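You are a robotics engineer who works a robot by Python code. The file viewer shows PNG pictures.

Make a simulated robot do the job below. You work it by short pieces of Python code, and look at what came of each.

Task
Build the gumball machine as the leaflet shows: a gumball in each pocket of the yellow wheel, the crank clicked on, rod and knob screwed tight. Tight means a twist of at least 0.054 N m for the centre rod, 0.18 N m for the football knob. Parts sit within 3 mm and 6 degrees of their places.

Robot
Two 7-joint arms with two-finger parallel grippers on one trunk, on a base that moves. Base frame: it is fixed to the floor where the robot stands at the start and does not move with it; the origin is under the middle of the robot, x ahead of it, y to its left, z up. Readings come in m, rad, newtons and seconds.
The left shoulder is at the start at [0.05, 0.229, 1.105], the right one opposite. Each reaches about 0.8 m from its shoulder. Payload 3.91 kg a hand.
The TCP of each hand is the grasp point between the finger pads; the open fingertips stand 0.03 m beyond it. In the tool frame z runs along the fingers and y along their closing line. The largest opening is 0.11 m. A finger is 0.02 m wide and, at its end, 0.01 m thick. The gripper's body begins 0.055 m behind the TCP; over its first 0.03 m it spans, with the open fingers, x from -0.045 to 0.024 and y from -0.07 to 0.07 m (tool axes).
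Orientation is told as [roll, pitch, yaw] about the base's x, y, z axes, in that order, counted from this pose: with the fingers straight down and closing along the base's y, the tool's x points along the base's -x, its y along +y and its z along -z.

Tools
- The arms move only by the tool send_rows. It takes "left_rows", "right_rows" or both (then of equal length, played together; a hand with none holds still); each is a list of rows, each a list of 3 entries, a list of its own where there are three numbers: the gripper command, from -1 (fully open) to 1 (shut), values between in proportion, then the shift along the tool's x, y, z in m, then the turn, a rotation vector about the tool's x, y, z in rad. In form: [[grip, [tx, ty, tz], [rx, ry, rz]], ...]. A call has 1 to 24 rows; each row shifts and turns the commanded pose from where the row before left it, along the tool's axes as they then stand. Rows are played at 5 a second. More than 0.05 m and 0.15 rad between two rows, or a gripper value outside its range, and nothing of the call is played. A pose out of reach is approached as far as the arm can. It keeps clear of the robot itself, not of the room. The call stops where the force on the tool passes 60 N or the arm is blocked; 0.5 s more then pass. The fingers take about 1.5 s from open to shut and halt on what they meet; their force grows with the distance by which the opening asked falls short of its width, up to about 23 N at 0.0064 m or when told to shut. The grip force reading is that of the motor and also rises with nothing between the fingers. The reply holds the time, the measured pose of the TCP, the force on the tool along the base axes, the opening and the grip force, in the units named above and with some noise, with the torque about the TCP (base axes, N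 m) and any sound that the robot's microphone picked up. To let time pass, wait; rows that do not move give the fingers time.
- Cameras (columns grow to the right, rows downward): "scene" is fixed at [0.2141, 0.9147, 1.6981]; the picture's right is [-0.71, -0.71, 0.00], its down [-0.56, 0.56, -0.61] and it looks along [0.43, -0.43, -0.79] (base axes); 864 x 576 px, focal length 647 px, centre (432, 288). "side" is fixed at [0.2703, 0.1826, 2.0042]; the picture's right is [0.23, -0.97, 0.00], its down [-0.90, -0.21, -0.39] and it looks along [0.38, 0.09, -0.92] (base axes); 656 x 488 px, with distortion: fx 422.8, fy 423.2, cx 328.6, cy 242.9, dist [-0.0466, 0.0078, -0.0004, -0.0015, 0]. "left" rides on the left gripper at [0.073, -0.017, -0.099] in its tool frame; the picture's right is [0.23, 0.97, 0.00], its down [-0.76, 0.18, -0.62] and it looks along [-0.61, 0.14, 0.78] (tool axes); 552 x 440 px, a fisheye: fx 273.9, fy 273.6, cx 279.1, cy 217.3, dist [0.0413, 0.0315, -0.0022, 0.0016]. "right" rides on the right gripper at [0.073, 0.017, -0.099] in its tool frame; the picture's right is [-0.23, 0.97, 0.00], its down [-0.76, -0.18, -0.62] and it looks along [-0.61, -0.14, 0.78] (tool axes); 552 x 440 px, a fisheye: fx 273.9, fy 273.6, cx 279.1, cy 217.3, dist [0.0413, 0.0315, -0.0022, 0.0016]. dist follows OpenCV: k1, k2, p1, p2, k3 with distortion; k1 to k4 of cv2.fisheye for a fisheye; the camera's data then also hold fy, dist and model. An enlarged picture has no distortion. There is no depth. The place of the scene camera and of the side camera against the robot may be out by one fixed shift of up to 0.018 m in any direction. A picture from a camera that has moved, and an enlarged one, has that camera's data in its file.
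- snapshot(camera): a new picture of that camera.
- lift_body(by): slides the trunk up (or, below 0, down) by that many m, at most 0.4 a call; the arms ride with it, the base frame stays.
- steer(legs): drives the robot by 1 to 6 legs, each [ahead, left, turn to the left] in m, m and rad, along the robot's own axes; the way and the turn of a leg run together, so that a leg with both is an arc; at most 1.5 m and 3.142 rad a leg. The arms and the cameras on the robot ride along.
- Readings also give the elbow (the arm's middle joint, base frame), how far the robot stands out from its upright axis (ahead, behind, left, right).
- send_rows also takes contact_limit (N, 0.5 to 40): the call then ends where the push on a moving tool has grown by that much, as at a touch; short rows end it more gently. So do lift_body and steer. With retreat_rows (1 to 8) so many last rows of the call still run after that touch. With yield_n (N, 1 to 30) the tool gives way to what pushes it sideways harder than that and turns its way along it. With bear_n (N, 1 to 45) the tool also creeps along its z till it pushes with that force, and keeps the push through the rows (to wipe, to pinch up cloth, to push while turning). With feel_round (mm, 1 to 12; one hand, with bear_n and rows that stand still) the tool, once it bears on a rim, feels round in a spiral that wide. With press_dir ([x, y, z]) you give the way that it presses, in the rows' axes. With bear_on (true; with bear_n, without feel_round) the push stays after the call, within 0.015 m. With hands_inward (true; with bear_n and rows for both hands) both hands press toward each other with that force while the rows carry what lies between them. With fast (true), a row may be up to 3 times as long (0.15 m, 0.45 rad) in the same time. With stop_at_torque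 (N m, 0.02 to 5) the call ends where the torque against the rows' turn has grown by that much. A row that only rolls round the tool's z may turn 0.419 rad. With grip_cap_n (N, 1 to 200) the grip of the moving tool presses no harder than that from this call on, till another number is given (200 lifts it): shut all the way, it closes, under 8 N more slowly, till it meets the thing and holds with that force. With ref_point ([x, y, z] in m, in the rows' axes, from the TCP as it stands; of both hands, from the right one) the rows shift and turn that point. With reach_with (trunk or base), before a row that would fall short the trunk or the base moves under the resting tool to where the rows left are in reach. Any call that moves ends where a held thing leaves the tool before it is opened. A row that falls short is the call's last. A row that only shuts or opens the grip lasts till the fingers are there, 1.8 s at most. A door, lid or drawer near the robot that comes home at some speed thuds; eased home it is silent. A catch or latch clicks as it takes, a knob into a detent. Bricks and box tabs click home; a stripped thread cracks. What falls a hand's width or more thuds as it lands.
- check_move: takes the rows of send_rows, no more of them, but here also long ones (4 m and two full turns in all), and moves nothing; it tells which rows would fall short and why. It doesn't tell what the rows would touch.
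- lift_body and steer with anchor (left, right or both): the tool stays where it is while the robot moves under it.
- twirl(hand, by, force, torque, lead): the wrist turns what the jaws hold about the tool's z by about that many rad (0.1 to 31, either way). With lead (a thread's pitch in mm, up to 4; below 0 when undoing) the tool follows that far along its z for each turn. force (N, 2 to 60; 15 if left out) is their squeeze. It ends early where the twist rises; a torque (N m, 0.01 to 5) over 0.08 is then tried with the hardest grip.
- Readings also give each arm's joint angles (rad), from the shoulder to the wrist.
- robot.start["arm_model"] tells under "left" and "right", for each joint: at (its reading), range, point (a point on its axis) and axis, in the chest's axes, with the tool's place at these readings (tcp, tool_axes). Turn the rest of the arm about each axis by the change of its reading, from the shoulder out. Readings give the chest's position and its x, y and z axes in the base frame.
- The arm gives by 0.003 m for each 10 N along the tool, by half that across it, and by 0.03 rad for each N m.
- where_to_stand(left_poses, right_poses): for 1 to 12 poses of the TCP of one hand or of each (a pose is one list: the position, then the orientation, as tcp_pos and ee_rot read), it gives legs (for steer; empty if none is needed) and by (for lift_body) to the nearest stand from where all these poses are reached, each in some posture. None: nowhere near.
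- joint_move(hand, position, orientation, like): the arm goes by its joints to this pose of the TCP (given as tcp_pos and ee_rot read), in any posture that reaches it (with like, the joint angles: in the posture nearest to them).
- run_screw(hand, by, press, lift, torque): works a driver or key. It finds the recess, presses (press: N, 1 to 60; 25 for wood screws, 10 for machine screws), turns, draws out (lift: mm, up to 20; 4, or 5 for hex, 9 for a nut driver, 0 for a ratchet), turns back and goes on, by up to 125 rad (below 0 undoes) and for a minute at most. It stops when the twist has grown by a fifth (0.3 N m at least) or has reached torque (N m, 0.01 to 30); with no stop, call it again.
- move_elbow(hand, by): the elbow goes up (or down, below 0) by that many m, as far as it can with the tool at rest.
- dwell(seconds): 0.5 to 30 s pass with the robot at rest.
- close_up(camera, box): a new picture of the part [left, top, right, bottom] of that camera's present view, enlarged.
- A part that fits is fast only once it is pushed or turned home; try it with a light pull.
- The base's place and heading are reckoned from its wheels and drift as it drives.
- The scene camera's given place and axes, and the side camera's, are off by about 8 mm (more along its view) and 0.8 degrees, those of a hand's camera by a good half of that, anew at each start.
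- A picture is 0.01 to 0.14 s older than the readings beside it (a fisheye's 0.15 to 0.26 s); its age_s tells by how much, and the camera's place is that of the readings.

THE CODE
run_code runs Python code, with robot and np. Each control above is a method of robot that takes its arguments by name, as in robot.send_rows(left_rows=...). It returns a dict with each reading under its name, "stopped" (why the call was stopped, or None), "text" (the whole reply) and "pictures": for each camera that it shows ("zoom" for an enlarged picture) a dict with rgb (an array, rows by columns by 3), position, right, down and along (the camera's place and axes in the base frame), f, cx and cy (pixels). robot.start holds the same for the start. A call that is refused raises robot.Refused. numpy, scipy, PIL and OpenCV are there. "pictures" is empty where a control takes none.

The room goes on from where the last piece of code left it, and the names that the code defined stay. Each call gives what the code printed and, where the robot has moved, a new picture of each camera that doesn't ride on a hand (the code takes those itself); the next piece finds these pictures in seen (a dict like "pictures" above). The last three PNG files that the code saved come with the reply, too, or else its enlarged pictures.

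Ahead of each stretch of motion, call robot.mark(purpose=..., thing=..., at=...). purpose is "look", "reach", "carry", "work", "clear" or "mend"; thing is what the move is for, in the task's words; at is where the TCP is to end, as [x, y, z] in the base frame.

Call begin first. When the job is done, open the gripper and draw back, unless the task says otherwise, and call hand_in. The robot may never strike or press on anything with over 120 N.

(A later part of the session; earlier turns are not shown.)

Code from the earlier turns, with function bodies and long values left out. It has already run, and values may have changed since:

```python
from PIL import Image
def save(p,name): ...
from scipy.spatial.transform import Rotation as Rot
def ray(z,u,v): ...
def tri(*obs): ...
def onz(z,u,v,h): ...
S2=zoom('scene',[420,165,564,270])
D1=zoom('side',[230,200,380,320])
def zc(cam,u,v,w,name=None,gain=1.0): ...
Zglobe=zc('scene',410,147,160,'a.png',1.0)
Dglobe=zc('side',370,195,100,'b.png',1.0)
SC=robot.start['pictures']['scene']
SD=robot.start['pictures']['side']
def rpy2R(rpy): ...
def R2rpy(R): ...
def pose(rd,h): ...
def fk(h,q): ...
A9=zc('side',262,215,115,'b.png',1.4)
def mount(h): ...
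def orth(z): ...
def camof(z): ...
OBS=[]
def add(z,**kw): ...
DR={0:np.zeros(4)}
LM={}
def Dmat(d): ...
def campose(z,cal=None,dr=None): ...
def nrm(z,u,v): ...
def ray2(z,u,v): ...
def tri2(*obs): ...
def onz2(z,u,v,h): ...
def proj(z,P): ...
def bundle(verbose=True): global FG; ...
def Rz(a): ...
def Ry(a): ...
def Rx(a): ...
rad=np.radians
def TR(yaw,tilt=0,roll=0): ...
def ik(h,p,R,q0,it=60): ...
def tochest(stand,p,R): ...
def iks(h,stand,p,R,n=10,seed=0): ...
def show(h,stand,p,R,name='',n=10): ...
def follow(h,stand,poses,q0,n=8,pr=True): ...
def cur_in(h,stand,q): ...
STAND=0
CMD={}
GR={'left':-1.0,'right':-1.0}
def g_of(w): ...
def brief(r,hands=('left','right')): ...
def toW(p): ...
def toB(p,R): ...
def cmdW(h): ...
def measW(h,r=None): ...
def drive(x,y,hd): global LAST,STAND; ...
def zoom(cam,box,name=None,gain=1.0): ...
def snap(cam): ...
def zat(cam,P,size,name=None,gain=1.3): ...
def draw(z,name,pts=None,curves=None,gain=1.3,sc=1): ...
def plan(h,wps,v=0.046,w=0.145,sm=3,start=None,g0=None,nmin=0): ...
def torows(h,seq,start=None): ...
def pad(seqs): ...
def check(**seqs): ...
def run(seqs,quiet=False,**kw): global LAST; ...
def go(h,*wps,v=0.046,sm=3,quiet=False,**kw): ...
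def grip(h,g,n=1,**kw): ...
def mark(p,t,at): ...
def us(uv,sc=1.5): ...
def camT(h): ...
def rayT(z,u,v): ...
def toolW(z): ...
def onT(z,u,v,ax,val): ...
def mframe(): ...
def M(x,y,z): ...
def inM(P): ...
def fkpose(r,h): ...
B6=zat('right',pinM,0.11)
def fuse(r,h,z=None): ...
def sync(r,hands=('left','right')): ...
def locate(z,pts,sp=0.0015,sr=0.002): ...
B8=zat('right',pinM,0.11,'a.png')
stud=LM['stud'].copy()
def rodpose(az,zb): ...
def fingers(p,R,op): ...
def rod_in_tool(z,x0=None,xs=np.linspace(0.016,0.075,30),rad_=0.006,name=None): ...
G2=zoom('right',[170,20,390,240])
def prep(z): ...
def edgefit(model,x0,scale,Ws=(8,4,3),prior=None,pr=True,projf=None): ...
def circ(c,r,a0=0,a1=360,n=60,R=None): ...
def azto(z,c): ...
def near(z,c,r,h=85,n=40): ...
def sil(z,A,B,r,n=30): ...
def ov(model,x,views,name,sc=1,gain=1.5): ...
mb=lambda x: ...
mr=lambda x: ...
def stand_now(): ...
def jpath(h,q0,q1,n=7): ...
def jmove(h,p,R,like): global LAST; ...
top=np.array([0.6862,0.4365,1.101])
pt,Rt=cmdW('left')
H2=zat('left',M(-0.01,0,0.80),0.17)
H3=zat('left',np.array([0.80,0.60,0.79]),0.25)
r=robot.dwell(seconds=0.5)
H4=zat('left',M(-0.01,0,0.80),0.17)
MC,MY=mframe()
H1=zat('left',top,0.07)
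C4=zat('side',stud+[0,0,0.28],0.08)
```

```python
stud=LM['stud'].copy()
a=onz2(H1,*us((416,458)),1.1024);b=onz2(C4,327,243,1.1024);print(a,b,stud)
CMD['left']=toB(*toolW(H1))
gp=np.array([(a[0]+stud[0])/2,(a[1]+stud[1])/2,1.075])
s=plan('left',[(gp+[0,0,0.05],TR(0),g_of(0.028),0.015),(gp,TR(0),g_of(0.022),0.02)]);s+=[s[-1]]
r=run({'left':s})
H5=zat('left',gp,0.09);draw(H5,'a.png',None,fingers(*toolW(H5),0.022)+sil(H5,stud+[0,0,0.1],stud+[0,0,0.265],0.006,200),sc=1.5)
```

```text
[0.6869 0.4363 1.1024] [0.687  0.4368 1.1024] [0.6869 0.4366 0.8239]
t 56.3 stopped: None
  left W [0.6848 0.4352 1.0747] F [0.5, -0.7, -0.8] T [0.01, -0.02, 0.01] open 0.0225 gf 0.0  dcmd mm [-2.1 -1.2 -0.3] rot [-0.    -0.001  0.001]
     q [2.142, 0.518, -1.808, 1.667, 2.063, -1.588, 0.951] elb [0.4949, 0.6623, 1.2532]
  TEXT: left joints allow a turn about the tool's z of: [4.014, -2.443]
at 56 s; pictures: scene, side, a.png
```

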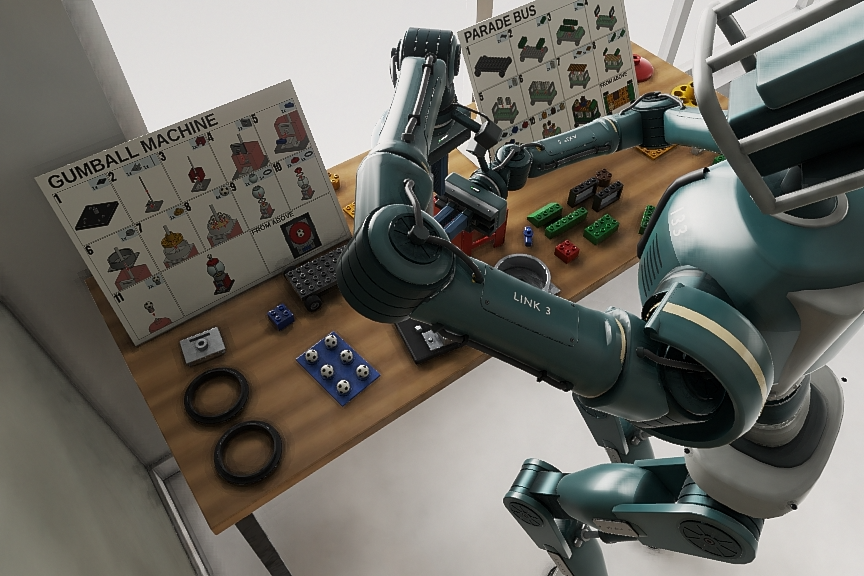

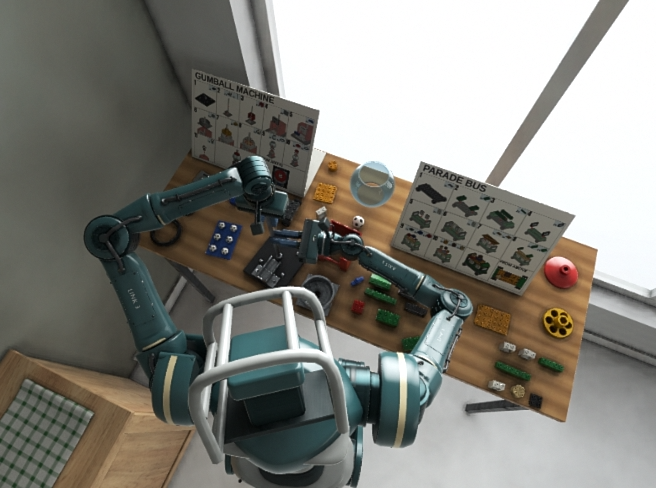

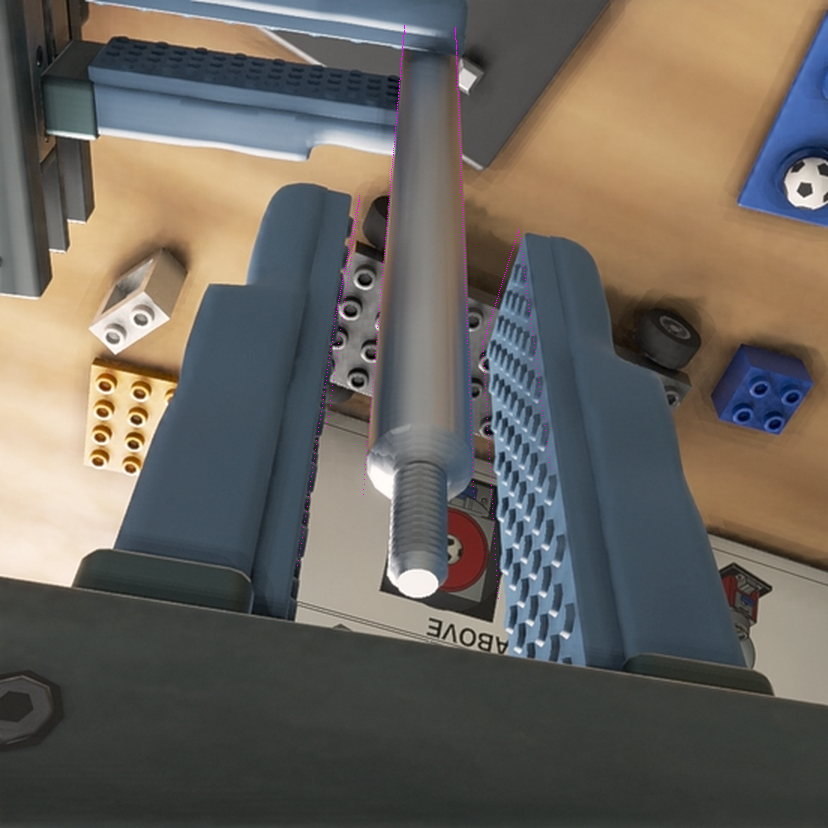

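```python
sync(r,['left']);pt,Rt=cmdW('left')
e=onT(H5,*us((418,582)),2,pt[2]-1.1024);print(e,pt+Rt@e)
p=pt+Rt@np.array([e[0],e[1],0])
mark('work','centre rod',p-[0,0,0.004])
r=run({'left':[(*toB(p,TR(0)),g_of(0.022)),(*toB(p,TR(0)),g_of(0.022)),(*toB(p,TR(0)),1.0)]})
r=grip('right',g_of(0.019),2);brief(r,['left'])
H6=zat('left',p,0.09,'a.png')
```

```text
[-0.0013  0.0004 -0.0275] [0.6857 0.4362 1.1024]
t 57.3 stopped: None
  left W [0.6863 0.4366 1.0757] F [0.6, 0.1, 0.4] T [-0.01, -0.01, -0.04] open 0.0112 gf 22.5  dcmd mm [0.6 0.3 0.8] rot [ 0.     0.    -0.006]
     q [2.138, 0.518, -1.806, 1.662, 2.061, -1.59, 0.939] elb [0.4975, 0.6633, 1.249]
  TEXT: left joints allow a turn about the tool's z of: [4.014, -2.443]
t 58.1 stopped: None
  right W [0.6897 0.4111 0.9562] F [0.2, -0.1, 0.4] T [0.01, 0.0, -0.02] open 0.0192 gf 0.1  dcmd mm [ 2.1 -1.4  0.1] rot [-0.001 -0.    -0.002]
     q [0.981, 0.529, -1.292, 1.728, -0.585, 0.398, -1.48] elb [0.5933, -0.0645, 0.9549]
  TEXT: right joints allow a turn about the tool's z of: [5.934, -1.92]
t 58.1 stopped: None
  left W [0.6863 0.4366 1.0757] F [-0.6, 1.0, 0.0] T [0.02, -0.02, -0.01] open 0.0112 gf 23.0  dcmd mm [0.6 0.3 0.8] rot [ 0.     0.    -0.006]
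     q [2.138, 0.518, -1.806, 1.663, 2.061, -1.59, 0.941] elb [0.4975, 0.6633, 1.249]
  TEXT: right joints allow a turn about the tool's z of: [5.934, -1.92]
at 58 s; pictures: scene, side, a.png
```

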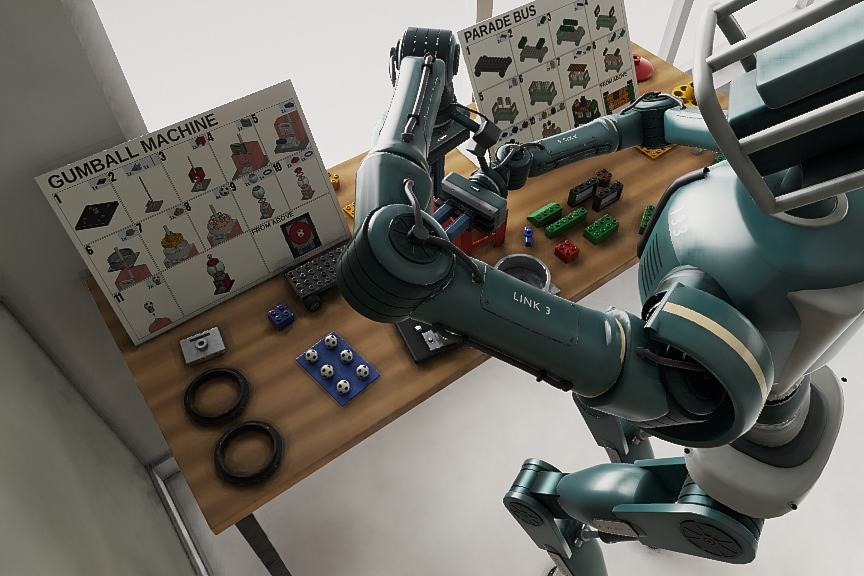

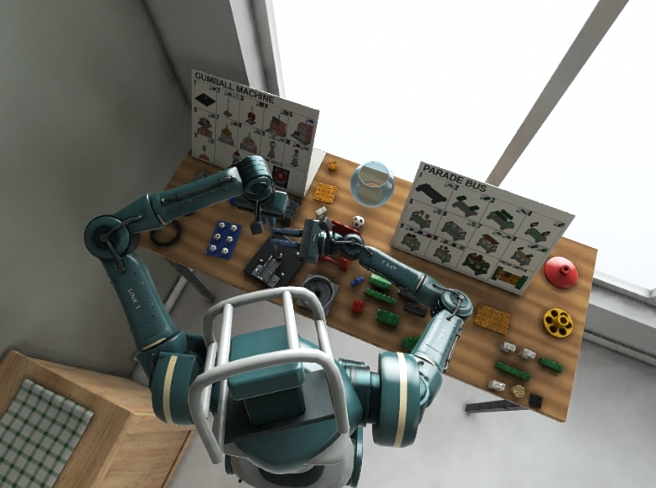

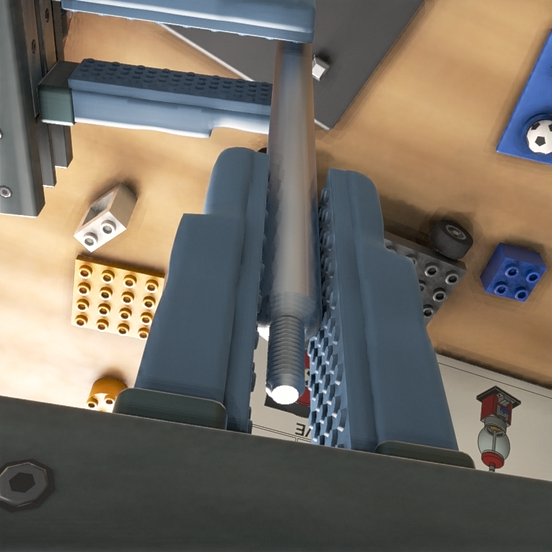

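```python
Cb0=zat('side',stud,0.07)
r=robot.twirl(hand='left',by=6.3,force=15,torque=0.07,lead=1.0);LAST=r;brief(r);sync(r,['left'])
Cb1=zat('side',stud,0.07);Image.fromarray(np.hstack([Cb0['rgb'],Cb1['rgb']])).save('a.png')
H6=zat('left',cmdW('left')[0],0.09,'b.png')
```

```text
t 74.6 stopped: None
  left W [0.6853 0.4355 1.0742] F [0.1, -0.8, -0.3] T [-0.01, -0.03, -0.01] open 0.0193 gf 0.0  dcmd mm [-0.4 -0.8 -0.7] rot [-0.002 -0.002  3.122]
     q [1.644, 0.483, -1.157, 1.676, 1.688, -2.009, -2.073] elb [0.5405, 0.66, 1.1351]
  right W [0.6895 0.4114 0.9563] F [0.9, 0.0, -0.2] T [-0.02, -0.01, 0.02] open 0.0192 gf 0.1  dcmd mm [ 1.9 -1.1  0.2] rot [-0.002 -0.002 -0.   ]
     q [0.974, 0.525, -1.29, 1.724, -0.585, 0.401, -1.485] elb [0.5895, -0.0628, 0.9546]
  TEXT: fingers rolled: 6.301 | strokes: 3
at 75 s; pictures: scene, side, a.png, b.png
```

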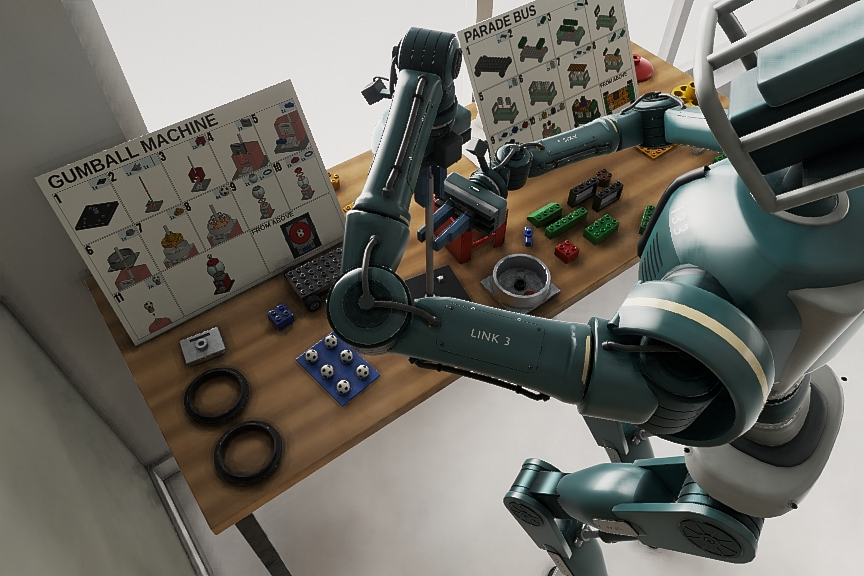

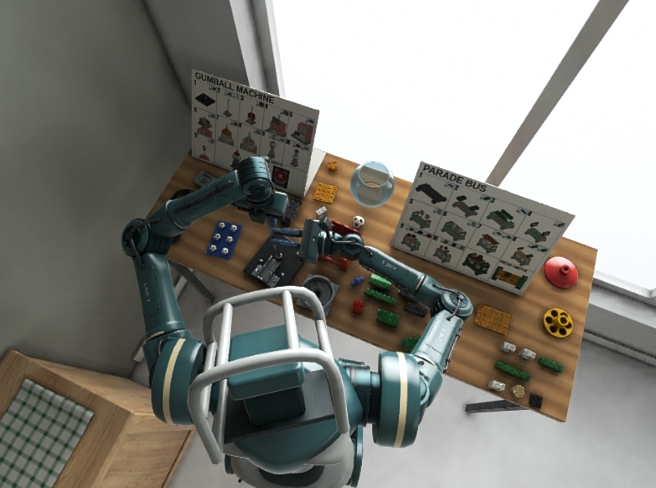

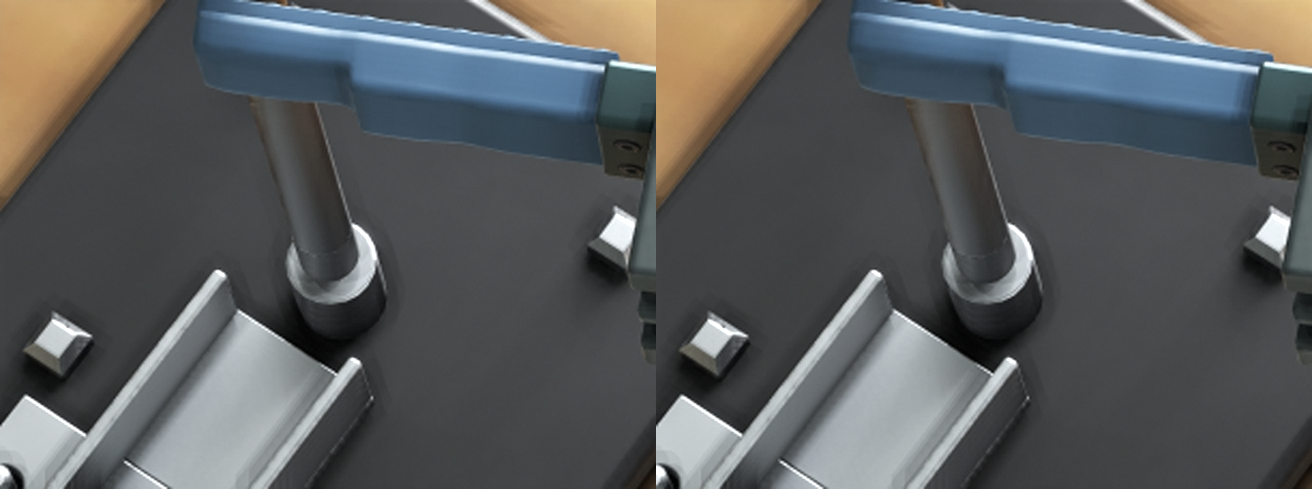

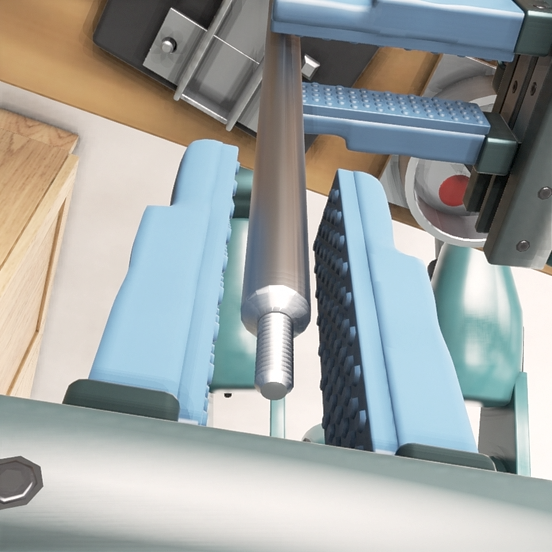

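```python
pt,Rt=cmdW('left')
for zt in (1.1024,1.1014): e=onT(H6,274,391,2,pt[2]-zt);print(zt,e,pt+Rt@e)
r=robot.twirl(hand='left',by=31,force=15,torque=0.11,lead=1.0);LAST=r;brief(r);sync(r,['left'])
Cb1=zat('side',stud,0.07);Image.fromarray(np.hstack([Cb0['rgb'],Cb1['rgb']])).save('a.png')
H6=zat('left',cmdW('left')[0],0.09,'b.png')
```

```text
1.1024 [ 0.0015 -0.0003 -0.0287] [0.6868 0.4361 1.1024]
1.1014 [ 0.0005 -0.0001 -0.0277] [0.6858 0.4359 1.1014]
t 140.8 stopped: the twist at the wrist rose to the torque asked for
  left W [0.6852 0.4368 1.0704] F [0.8, 0.8, -0.2] T [0.02, 0.04, 0.01] open 0.0194 gf 0.1  dcmd mm [-0.1  0.8 -3.2] rot [-0.004 -0.013  0.032]
     q [1.602, 0.476, -1.112, 1.688, 1.648, -2.03, -2.039] elb [0.5426, 0.6585, 1.1251]
  right W [0.6895 0.4113 0.9562] F [0.2, 0.5, -0.3] T [-0.03, 0.0, -0.01] open 0.0192 gf 0.0  dcmd mm [ 1.9 -1.2  0.1] rot [-0.001 -0.     0.002]
     q [0.974, 0.527, -1.29, 1.724, -0.585, 0.401, -1.485] elb [0.5895, -0.0628, 0.9546]
  TEXT: fingers rolled: 18.692 | strokes: 8 | stopped: the twist at the wrist rose to the torque asked for
at 141 s; pictures: scene, side, a.png, b.png
```

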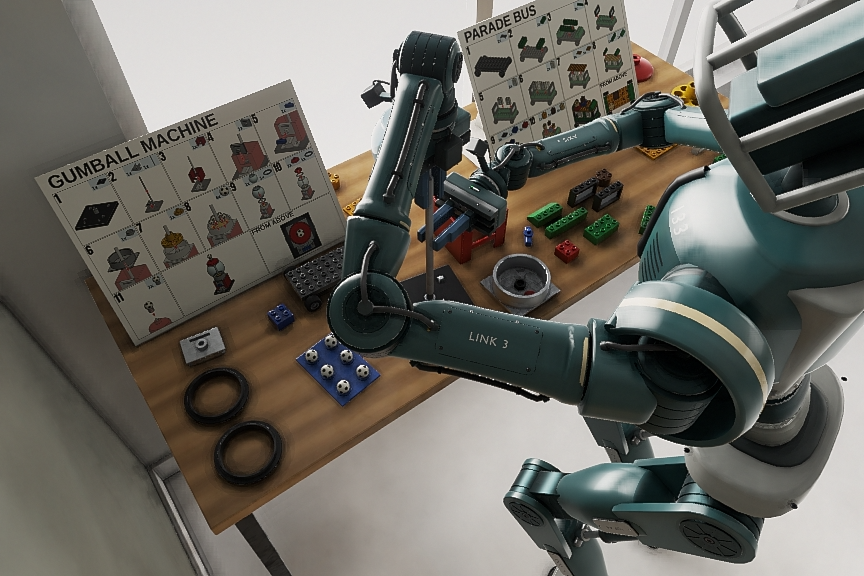

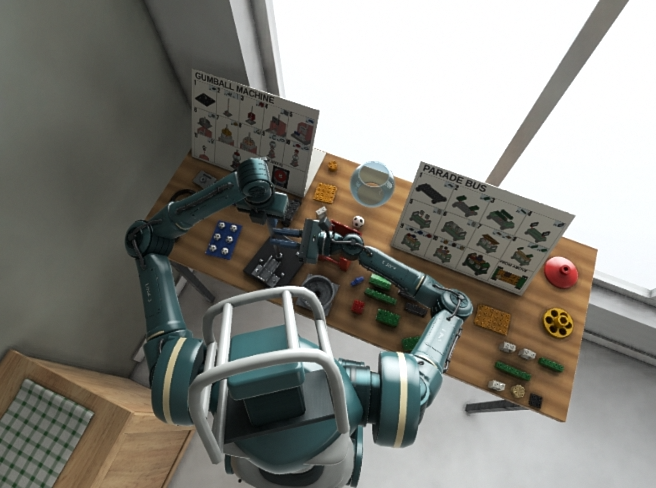

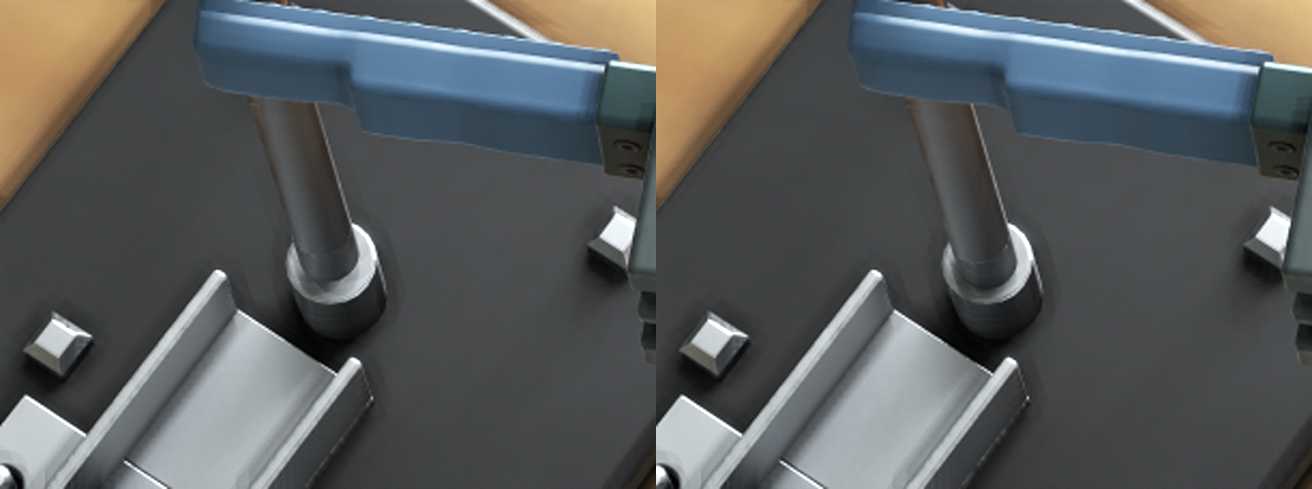

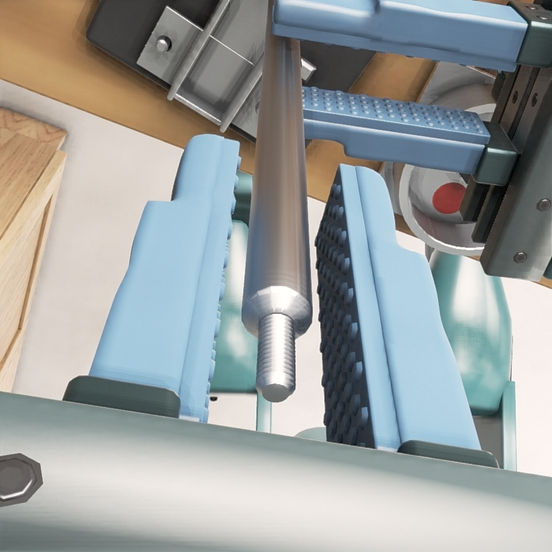

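```python
TZ=0.7792
def seg(A,B,n=25,m=0.08): return np.linspace(np.array(A)+(np.array(B)-A)*m,np.array(B)+(np.array(A)-B)*m,n)
def hpts(x):
    cx,cy,yw,a,b,zt,zb=x[:7];Q=Rz(rad(yw));return lambda u,v,z:np.array([cx,cy,0])+Q@np.array([u,v,0])+[0,0,z]
def mh(x):
    P=hpts(x);a,b,zt,zb=x[3:7];o=[]
    o+=[(S2,seg(P(a,b,zt),P(a,-b,zt))),(S2,seg(P(a,-b,zt),P(-a,-b,zt))),(S2,seg(P(a,b,zt),P(a,b,zb))),(S2,seg(P(a,b,zb),P(-a,b,zb))),(S2,seg(P(-a,-b,zt),P(-a,-b,zb))),(S2,seg(P(-a,b,zb),P(-a,b-0.02,zb),8)),(S2,seg(P(-a,-b,zb),P(-a,-b+0.02,zb),8))]
    o+=[(D1,seg(P(a,b,zt),P(a,-b,zt))),(D1,seg(P(a,b,zt),P(-a,b,zt))),(D1,seg(P(a,-b,zb),P(-a,-b,zb))),(D1,seg(P(-a,b,zt),P(-a,b,zb),10)),(D1,seg(P(-a,-b,zb),P(-a,-b+0.02,zb),8)),(D1,seg(P(-a,b,zb),P(-a,b-0.02,zb),8))]
    return o
c=[tri2((S2,102,176),(D1,438,81))[0],tri2((S2,347,69),(D1,560,135))[0],tri2((S2,272,361),(D1,375,191))[0],tri2((S2,521,246),(D1,499,256))[0]];print(np.array(c))
cc=np.mean(c,0)
xh=edgefit(mh,[cc[0],cc[1],-13.5,0.05,0.05,cc[2],TZ],[.001,.001,1,.001,.001,.001,.001])
ov(mh,xh,[S2,D1],'a.png')
P=hpts(xh)
def inH(p): return Rz(-rad(xh[2]))@(p-[xh[0],xh[1],0])
def onplane(z,u,v,P0,n):
    o,d=ray2(z,u,v);return o+d*((P0-o)@n)/(d@n)
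nf=Rz(rad(xh[2]))[:,0];Pf=P(-xh[3],0,0.8)
for n,uv in {'postL top in':(328,337),'postR top in':(464,268),'bar top L':(324,436),'bar top R':(451,378),'bar bot L':(322,462),'bar bot R':(449,402),'postL bot':(316,521),'postR bot':(446,456)}.items(): print(n,inH(onplane(S2,*uv,Pf,nf)))
print('inner back',inH(onz2(S2,230,130,xh[5])),'post back',inH(onz2(S2,298,338,xh[5])))
```

```text
[[0.8137 0.3021 0.8677]
 [0.7917 0.2064 0.867 ]
 [0.7169 0.3255 0.8694]
 [0.6927 0.2299 0.8668]]
fit [  0.7541   0.2667 -13.333    0.0496   0.0496   0.8684   0.7792] med 0.24 n 242
postL top in [-0.0496  0.0264  0.8671]
postR top in [-0.0496 -0.0264  0.8695]
bar top L [-0.0496  0.0252  0.8199]
bar top R [-0.0496 -0.026   0.8183]
bar bot L [-0.0496  0.0253  0.8072]
bar bot R [-0.0496 -0.0262  0.8065]
postL bot [-0.0496  0.0261  0.778 ]
postR bot [-0.0496 -0.0275  0.7787]
inner back [0.0452 0.0009 0.8684] post back [-0.0459  0.0354  0.8684]
at 141 s; pictures: a.png
```

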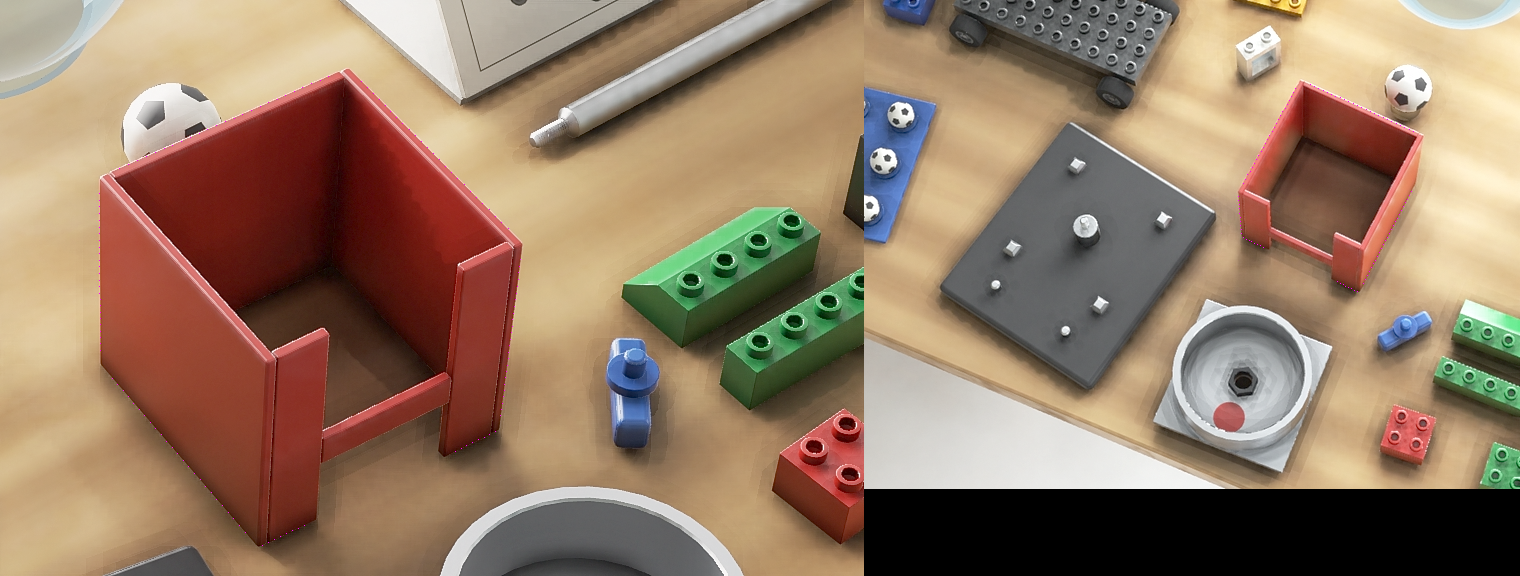

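```python
def boxpts(x,y,z,d=0.01):
    g=[np.linspace(a,b,max(2,int(np.ceil(abs(b-a)/d))+1)) for a,b in(x,y,z)]
    P=np.stack(np.meshgrid(*g,indexing='ij'),-1).reshape(-1,3)
    m=np.zeros(len(P),bool)
    for i,(a,b) in enumerate((x,y,z)): m|=np.isclose(P[:,i],a)|np.isclose(P[:,i],b)
    return P[m]
_sp=np.random.default_rng(0).normal(size=(150,3));_sp/=np.linalg.norm(_sp,axis=1,keepdims=True)
def handpts(h,op):
    s=1 if h=='right' else -1;o=op/2;d={}
    d['finger']=np.vstack([boxpts((-.01,.01),(k*o,k*(o+.010)),(.01,.03),.004) for k in(-1,1)]+[boxpts((-.012,.012),(k*o,k*(o+.017)),(-.055,.01),.006) for k in(-1,1)])
    d['body']=np.vstack([boxpts((-.045,.024),(-.07,.07),(-.085,-.055),.007),boxpts((-.045,.035),(-.065,.065),(-.118,-.085))])
    d['wrist']=np.vstack([_sp*0.05+[0,0,-0.14],_sp*0.062+[0,0,-0.19]])
    d['cam']=np.vstack([_sp*0.028+[0.084,0.02*s,-0.113],_sp*0.02+[0.06,0.014*s,-0.135]])
    return d
def sd_cyl(c,r,z0,z1):
    def f(P):
        a=np.hypot(P[:,0]-c[0],P[:,1]-c[1])-r;b=np.maximum(z0-P[:,2],P[:,2]-z1);return np.minimum(np.maximum(a,b),0)+np.hypot(np.maximum(a,0),np.maximum(b,0))
    return f
def sd_box(c,R,hs):
    def f(P):
        q=np.abs((P-c)@R)-hs;return np.linalg.norm(np.maximum(q,0),axis=1)+np.minimum(q.max(1),0)
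    return f
def sd_sph(c,r): return lambda P:np.linalg.norm(P-c,axis=1)-r
def sd_board(A,B,T):
    A,B,T=map(np.array,(A,B,T));ex=(B-A)/np.linalg.norm(B-A);v=T-A;v-=ex*(v@ex);ey=v/np.linalg.norm(v);R=np.stack([ex,ey,np.cross(ex,ey)],1)
    return sd_box((A+B)/2+v/2,R,np.array([np.linalg.norm(B-A)/2,np.linalg.norm(v)/2,0.004]))
gl=(tri2((Zglobe,409,135),(Dglobe,353,110))[0],tri2((Zglobe,419,400),(Dglobe,331,240))[0]);print('globe',gl)
knob=tri2((Zglobe,617,512),(Dglobe,249,420),(G2,1030-552,204));print('knob',knob);knob=knob[0]
tA=onz2(SC,216,534,TZ);tB=onz2(SD,568,421,TZ);tC=onz2(SD,598,250,TZ);print('table',tA,tB,tC);ty=np.arctan2(*(tA-tB)[[1,0]])-np.pi/2
gA=onz2(SC,135,346,TZ);gB=onz2(A9,568,146,TZ);gT=tri2((SC,36,178),(SD,191,69))[0];print(gA,gB,gT)
OB={'table':sd_box((tA+tB)/2+Rz(ty)[:,0]*0.26-[0,0,0.015],Rz(ty),np.array([0.26,0.70,0.015])),
 'rod':sd_cyl(MC,0.006,0.79,1.099),'plate':sd_box(M(-0.014,0,0.786),Rz(rad(MY)),np.array([0.082,0.068,0.007])),
 'chute':sd_box(M(-0.052,0,0.803),Rz(rad(MY)),np.array([0.038,0.018,0.012])),
 'housing':sd_box(P(0,0,0.824),Rz(rad(xh[2])),np.array([0.05,0.05,0.045])),'hopper':sd_cyl(LM['hop'],0.05,0.78,0.82),
 'knob':sd_cyl(knob,0.018,0.78,knob[2]+0.018),'globe':sd_sph((gl[0]+gl[1])/2,0.072),
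 'busleaf':sd_board([0.8104,0.1138,TZ],[0.7412,-0.3001,TZ],[0.9561,0.0906,1.043]),'gumleaf':sd_board(gA,gB,gT),
 'windows':sd_box(np.array([0.665,0.015,0.80]),Rz(ty),np.array([0.035,0.05,0.022])),'chassis':sd_box((LM['chb']+LM['chc'])/2*[1,1,0]+[0,0,0.795],Rz(ty),np.array([0.045,0.085,0.02]))}
def clear(h,seq,skip=(),thr=0.025,arm=True,extra=None):
    Q,t=Dmat(DR[STAND]);best={};st=stand_now();q=np.array(LAST[h+'_joint angles']);o=np.array([st[0],st[1],st[3]]);em=0
    for i,(p,R,g) in enumerate(seq):
        p=Q@p+t;R=Q@R;D={k:(p+v@R.T,0) for k,v in handpts(h,max((1-g)*0.055,0)).items()}
        if extra is not None: D['held']=(p+extra@R.T,0)
        if arm:
            q,e,m,c=ik(h,*tochest(st,p,R),q,it=10);em=max(em,e);c=c@Rz(rad(st[2])).T+o;D['forearm']=(np.linspace(c[3],c[5],12),0.055);D['upper']=(np.linspace(c[1],c[3],10),0.065)
        for k,(Pk,r_) in D.items():
            for n,f in OB.items():
                if n in skip or (k,n) in skip: continue
                d=f(Pk).min()-r_
                if d<best.get((k,n),(thr,))[0]: best[(k,n)]=(round(float(d),3),i)
    print(h,len(seq),'rows; near:',best,'| ik err',round(em,3),'q',np.round(q,2))
Rh=TR(xh[2],45);hG=P(0,0,xh[5]-0.040)-0.03*Rh[:,2]
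pl,Rl=cmdW('left');sync(LAST,['right']);pr,Rr=cmdW('right');GR['left']=g_of(0.0194)
sl=plan('left',[([pl[0],pl[1],1.15],TR(-178),g_of(0.03),0.03),([0.66,0.345,1.15],TR(-120,0),g_of(0.07)),([0.655,0.30,1.06],TR(-50,12),-1),(hG-0.085*Rh[:,2],Rh,-1)],w=0.148);sl+=[sl[-1]]
sr=plan('right',[(pr-0.05*Rr[:,2],Rr,g_of(0.04),0.025),([0.66,0.18,1.0],TR(88,55,180),g_of(0.05)),([0.63,0.02,1.0],TR(70,0,180),g_of(0.052))])
clear('left',sl);clear('right',sr);check(left=sl,right=sr)
```

```text
globe (array([0.9753, 0.2095, 0.9035]), array([0.9774, 0.2086, 0.7777]))
knob (array([0.8516, 0.2291, 0.8159]), [0.0013, 0.0022, 0.0024])
table [0.6268 0.915  0.7792] [ 0.4143 -0.4509  0.7792] [ 0.9481 -0.5352  0.7792]
[0.9835 0.835  0.7792] [0.9137 0.4204 0.7792] [1.1208 0.8088 1.0472]
left 27 rows; near: {('finger', 'rod'): (0.004, 0), ('finger', 'housing'): (0.022, 26)} | ik err 0.0 q [ 1.66  0.26 -1.87  2.14  0.68 -1.33  1.73]
right 16 rows; near: {('finger', 'rod'): (0.003, 0)} | ik err 0.0 q [ 1.91  1.32 -1.62  2.26 -1.33  1.73 -0.13]
27 rows: every row is in reach
at 141 s; pictures: scene, side
```

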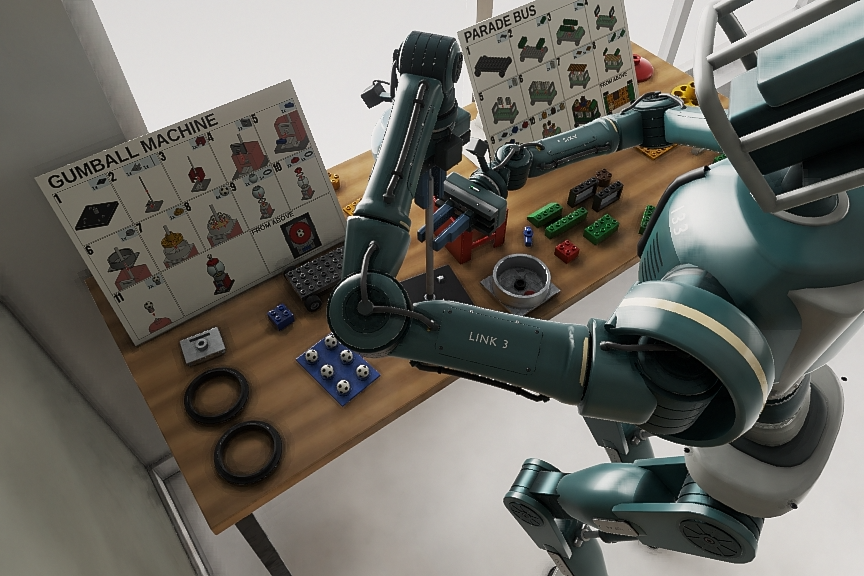

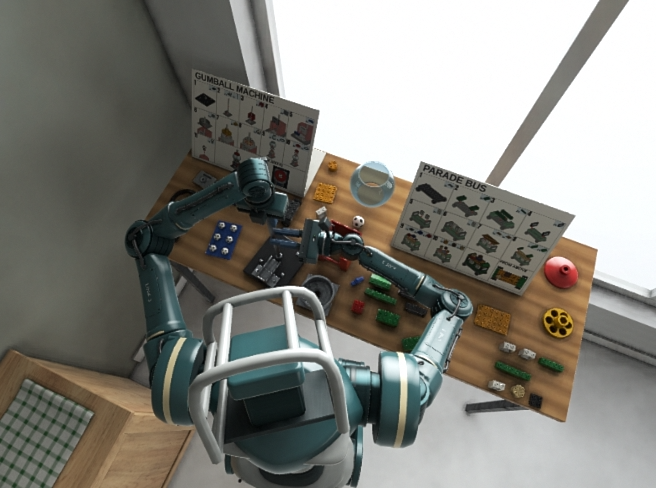

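```python
sl=plan('left',[([pl[0],pl[1],1.15],TR(-178),g_of(0.03),0.03),([0.66,0.345,1.15],TR(-120,0),g_of(0.07)),([0.655,0.30,1.06],TR(-50,12),-1),(hG-0.085*Rh[:,2],Rh,-1)],w=0.185);sl+=[sl[-1]];print(len(sl))
mark('reach','red housing',hG)
r=run({'left':sl,'right':sr},fast=True);sync(r)
def hcurves(x):
    P=hpts(x);a,b,zt,zb=x[3:7];c=[(a,b),(a,-b),(-a,-b),(-a,b)];o=[]
    for i in range(4): o+=[seg(P(*c[i],zt),P(*c[i-1],zt),60,0),seg(P(*c[i],zb),P(*c[i-1],zb),60,0),seg(P(*c[i],zt),P(*c[i],zb),60,0)]
    return o
H7=zat('left',P(-0.04,0,0.84),0.17);draw(H7,'a.png',None,hcurves(xh),sc=1.5)
```

```text
23
t 145.8 stopped: None
  left W [0.6738 0.2847 0.9084] F [-0.4, -0.3, -0.5] T [0.02, -0.03, 0.02] open 0.109 gf 0.0  dcmd mm [-1.3 -0.8 -1.3] rot [-0.001  0.004 -0.   ]
     q [2.061, 0.056, -2.197, 2.147, 0.773, -1.025, 2.103] elb [0.5548, 0.5354, 1.2401]
  right W [0.6295 0.0199 1.0007] F [-0.2, 0.1, -0.2] T [-0.07, 0.0, -0.01] open 0.0524 gf 0.1  dcmd mm [-0.5 -0.1  0.7] rot [-0.    -0.003  0.004]
     q [1.937, 1.325, -1.651, 2.26, -1.328, 1.726, -0.133] elb [0.472, -0.2404, 1.1397]
  TEXT: left joints allow a turn about the tool's z of: [1.571, -2.443] | right joints allow a turn about the tool's z of: [3.142, -2.793]
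at 146 s; pictures: scene, side, a.png
```

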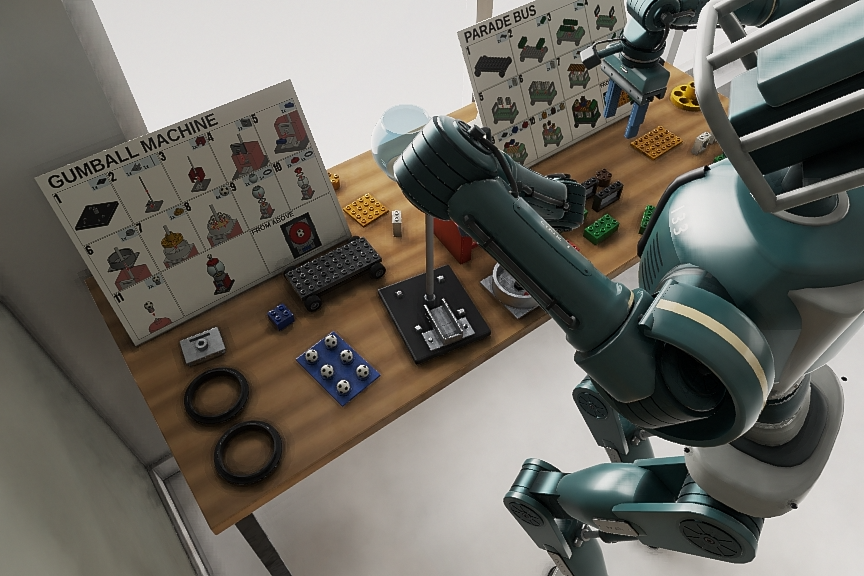

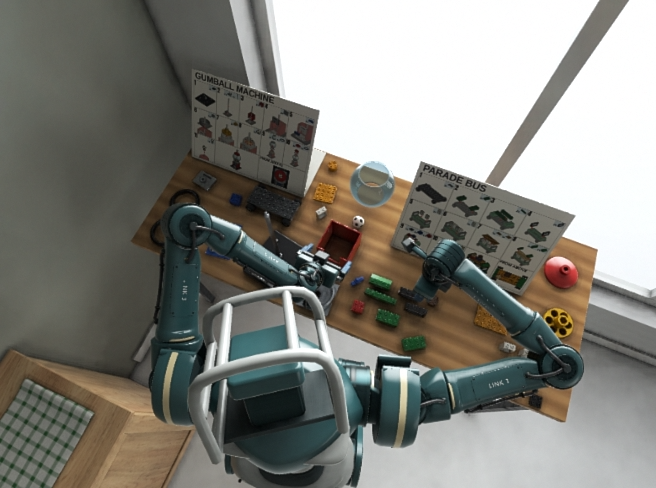

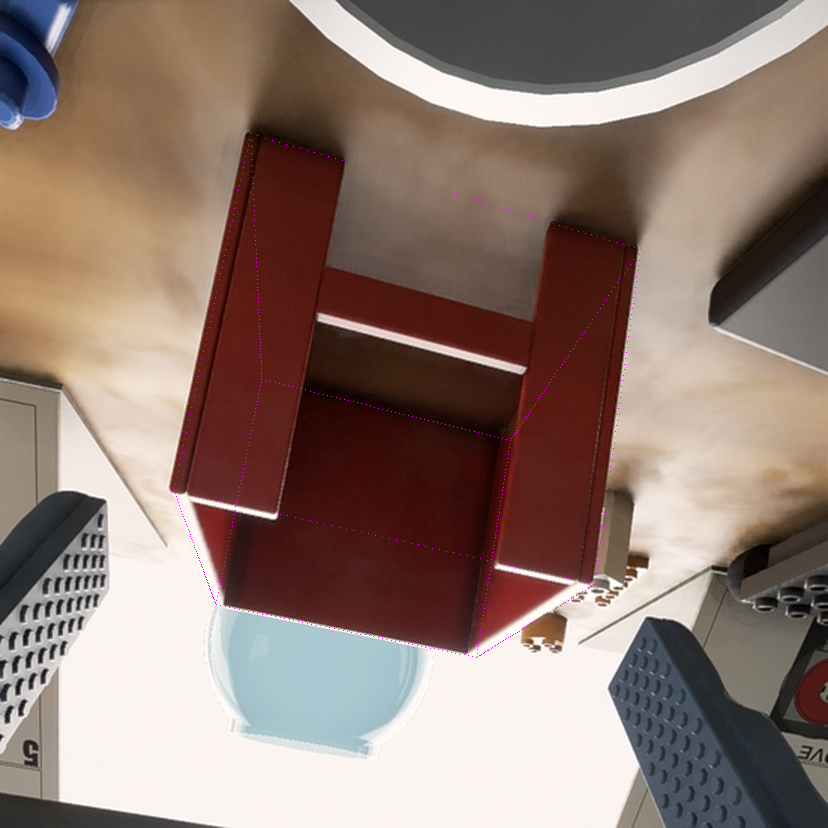

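```python
s=plan('left',[(hG,Rh,-1)],v=0.018);clear('left',s,skip=())
r=run({'left':s+[(s[-1][0],s[-1][1],1.0)]});sync(r,['left'])
H8=zat('left',P(-0.05,0,0.82),0.15);draw(H8,'a.png',None,hcurves(xh),sc=1.5)
pt,Rt=cmdW('left')
hT=Rt.T@(P(0,0,TZ)-pt);hR=Rt.T@Rz(rad(xh[2]));print(hT,Rot.from_matrix(hR).as_rotvec())
```

```text
left 7 rows; near: {('finger', 'housing'): (0.004, 2), ('body', 'housing'): (0.021, 6), ('cam', 'hopper'): (0.023, 6)} | ik err 0.0 q [ 1.49  0.21 -1.89  1.86  0.56 -1.19  1.62]
t 148.9 stopped: None
  left W [0.7351 0.2729 0.8506] F [0.3, 0.9, 0.4] T [0.01, 0.06, 0.0] open 0.0999 gf 23.4  dcmd mm [1.6 1.2 1. ] rot [ 0.006 -0.001  0.002]
     q [1.85, 0.012, -2.25, 1.857, 0.677, -0.939, 1.993] elb [0.5801, 0.5251, 1.1789]
  TEXT: left joints allow a turn about the tool's z of: [5.411, -2.618]
[ 0.0364 -0.0024  0.0644] [-0.0012 -2.3567 -0.006 ]
at 149 s; pictures: scene, side, a.png
```

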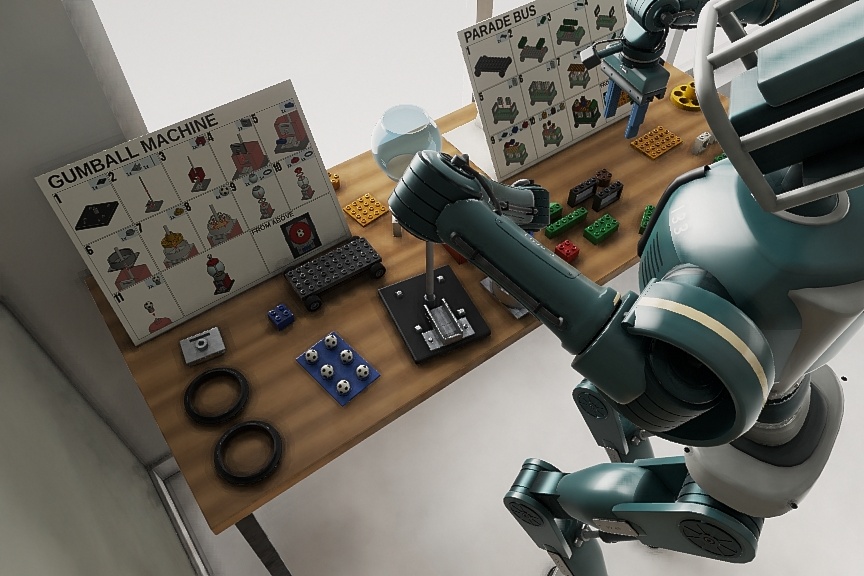

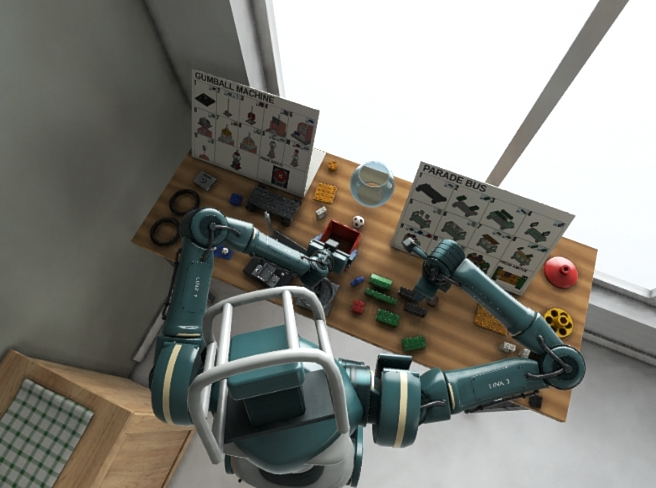

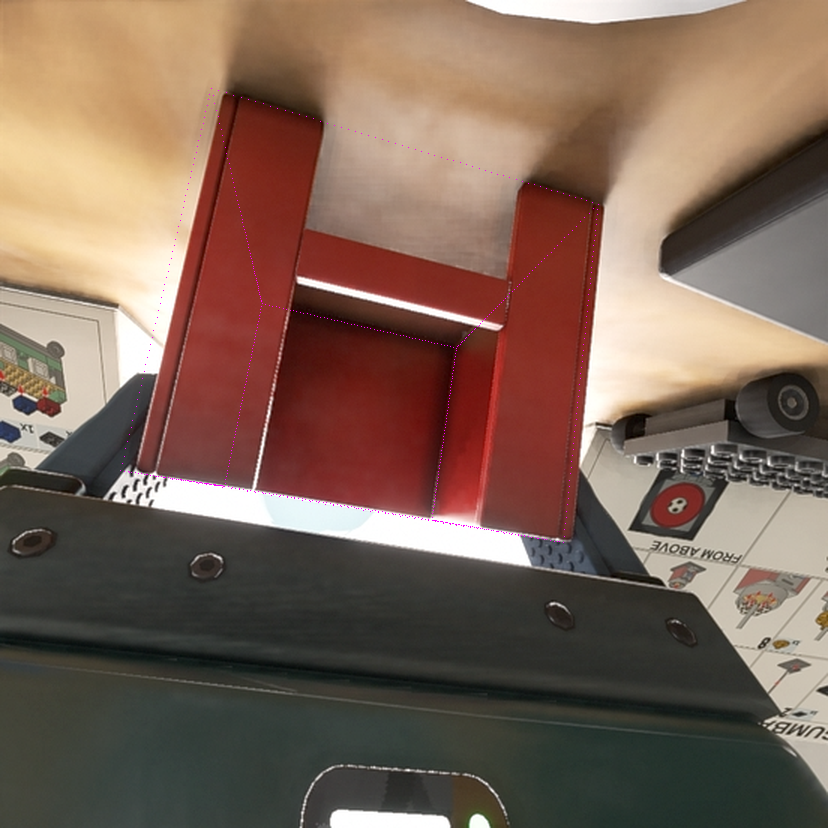

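```python
hT[1]=0;hR=TR(0,45).T
def hpose(c,yaw): R=Rz(rad(yaw))@hR.T;return np.array(c)-R@hT,R
W_=boxpts((-.05,.05),(-.05,.05),(0,.09),.005);W_=W_[(np.abs(W_[:,:2]).max(1)>0.049)];held=hT+W_@hR.T
PZ=0.7932
sq=plan('left',[(*hpose(P(0,0,0.82),xh[2]),1,0.02),hpose([0.742,0.305,1.09],-15),hpose([0.728,0.335,1.128],-17),hpose(M(0,-0.02,1.128),MY),hpose(M(0,0,1.09),MY),hpose(M(0,0,0.87),MY),(*hpose(M(0,0,PZ+0.022),MY),1,0.02)],v=0.04);sq+=[sq[-1]]
del OB['housing']
clear('left',sq,extra=held,thr=0.03);check(left=sq)
```

```text
left 25 rows; near: {('cam', 'hopper'): (0.029, 0), ('held', 'table'): (0.005, 0), ('held', 'plate'): (0.022, 0), ('held', 'rod'): (0.029, 12), ('finger', 'rod'): (-0.006, 15), ('body', 'rod'): (0.021, 24), ('held', 'chute'): (0.0, 23)} | ik err 0.0 q [ 1.31  0.96 -1.64  2.34  0.57 -1.04  1.13]
25 rows: every row is in reach
at 149 s; pictures: scene, side
```

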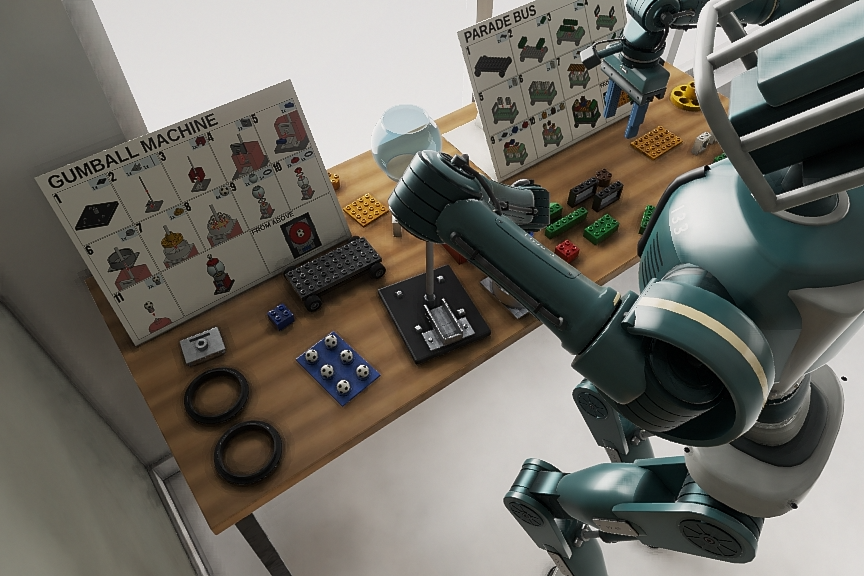

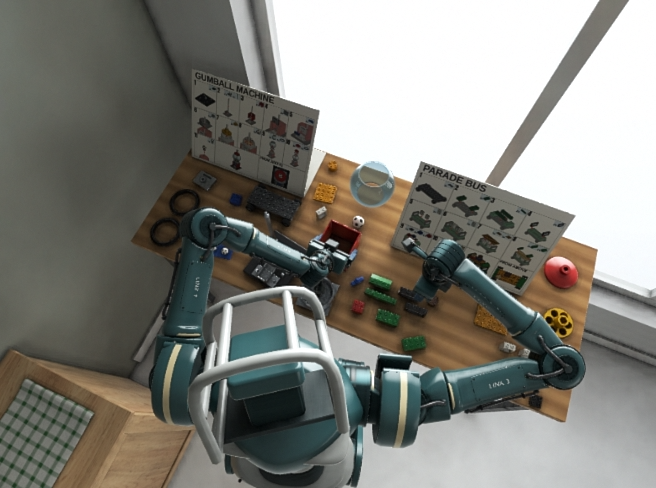

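```python
_clear0=clear
def clear(h,seq,op=None,**kw): return _clear0(h,[(p,R,g if op is None else g_of(op)) for p,R,g in seq],**kw)
sq=plan('left',[(*hpose(P(0,0,0.82),xh[2]),1,0.022),hpose([0.742,0.305,1.09],-15),hpose([0.728,0.335,1.128],-17),hpose(M(0,-0.02,1.128),MY),hpose(M(0,0,1.09),MY),hpose(M(0,0,0.87),MY),(*hpose(M(0,0,PZ+0.020),MY),1,0.022)],v=0.043);sq+=[sq[-1]]
clear('left',sq,op=0.1,extra=held)
mark('carry','red housing',hpose(M(0,0,PZ),MY)[0])
r=run({'left':sq});sync(r,['left'])
pt,Rt=cmdW('left');c=pt+Rt@hT;print(inM(c))
xc=[c[0],c[1],MY,0.05,0.05,c[2]+0.09,c[2]]
H9=zat('left',M(-0.05,0,0.81),0.14);draw(H9,'a.png',LM,hcurves(xc),sc=1.5)
C6=zat('scene',M(0,0,0.84),0.24);draw(C6,'b.png',LM,hcurves(xc))
C7=zat('side',M(0,0,0.84),0.2);draw(C7,'c.png',LM,hcurves(xc),sc=1.3)
```

```text
left 24 rows; near: {('held', 'table'): (0.005, 0), ('held', 'plate'): (0.02, 22), ('body', 'rod'): (0.021, 23), ('held', 'chute'): (-0.002, 22)} | ik err 0.0 q [ 1.31  0.96 -1.65  2.34  0.56 -1.04  1.13]
t 154.0 stopped: None
  left W [0.669  0.4412 0.8832] F [-0.9, -0.5, -0.3] T [0.01, 0.03, 0.02] open 0.0999 gf 22.7  dcmd mm [ 0.8 -2.4 -1.2] rot [-0.004 -0.     0.003]
     q [1.822, 0.834, -2.22, 2.334, 0.466, -0.855, 1.52] elb [0.4641, 0.7396, 1.1532]
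  TEXT: left joints allow a turn about the tool's z of: [4.887, -3.142]
[ 0.001  -0.0014  0.8119]
at 154 s; pictures: scene, side, a.png, b.png, c.png
```

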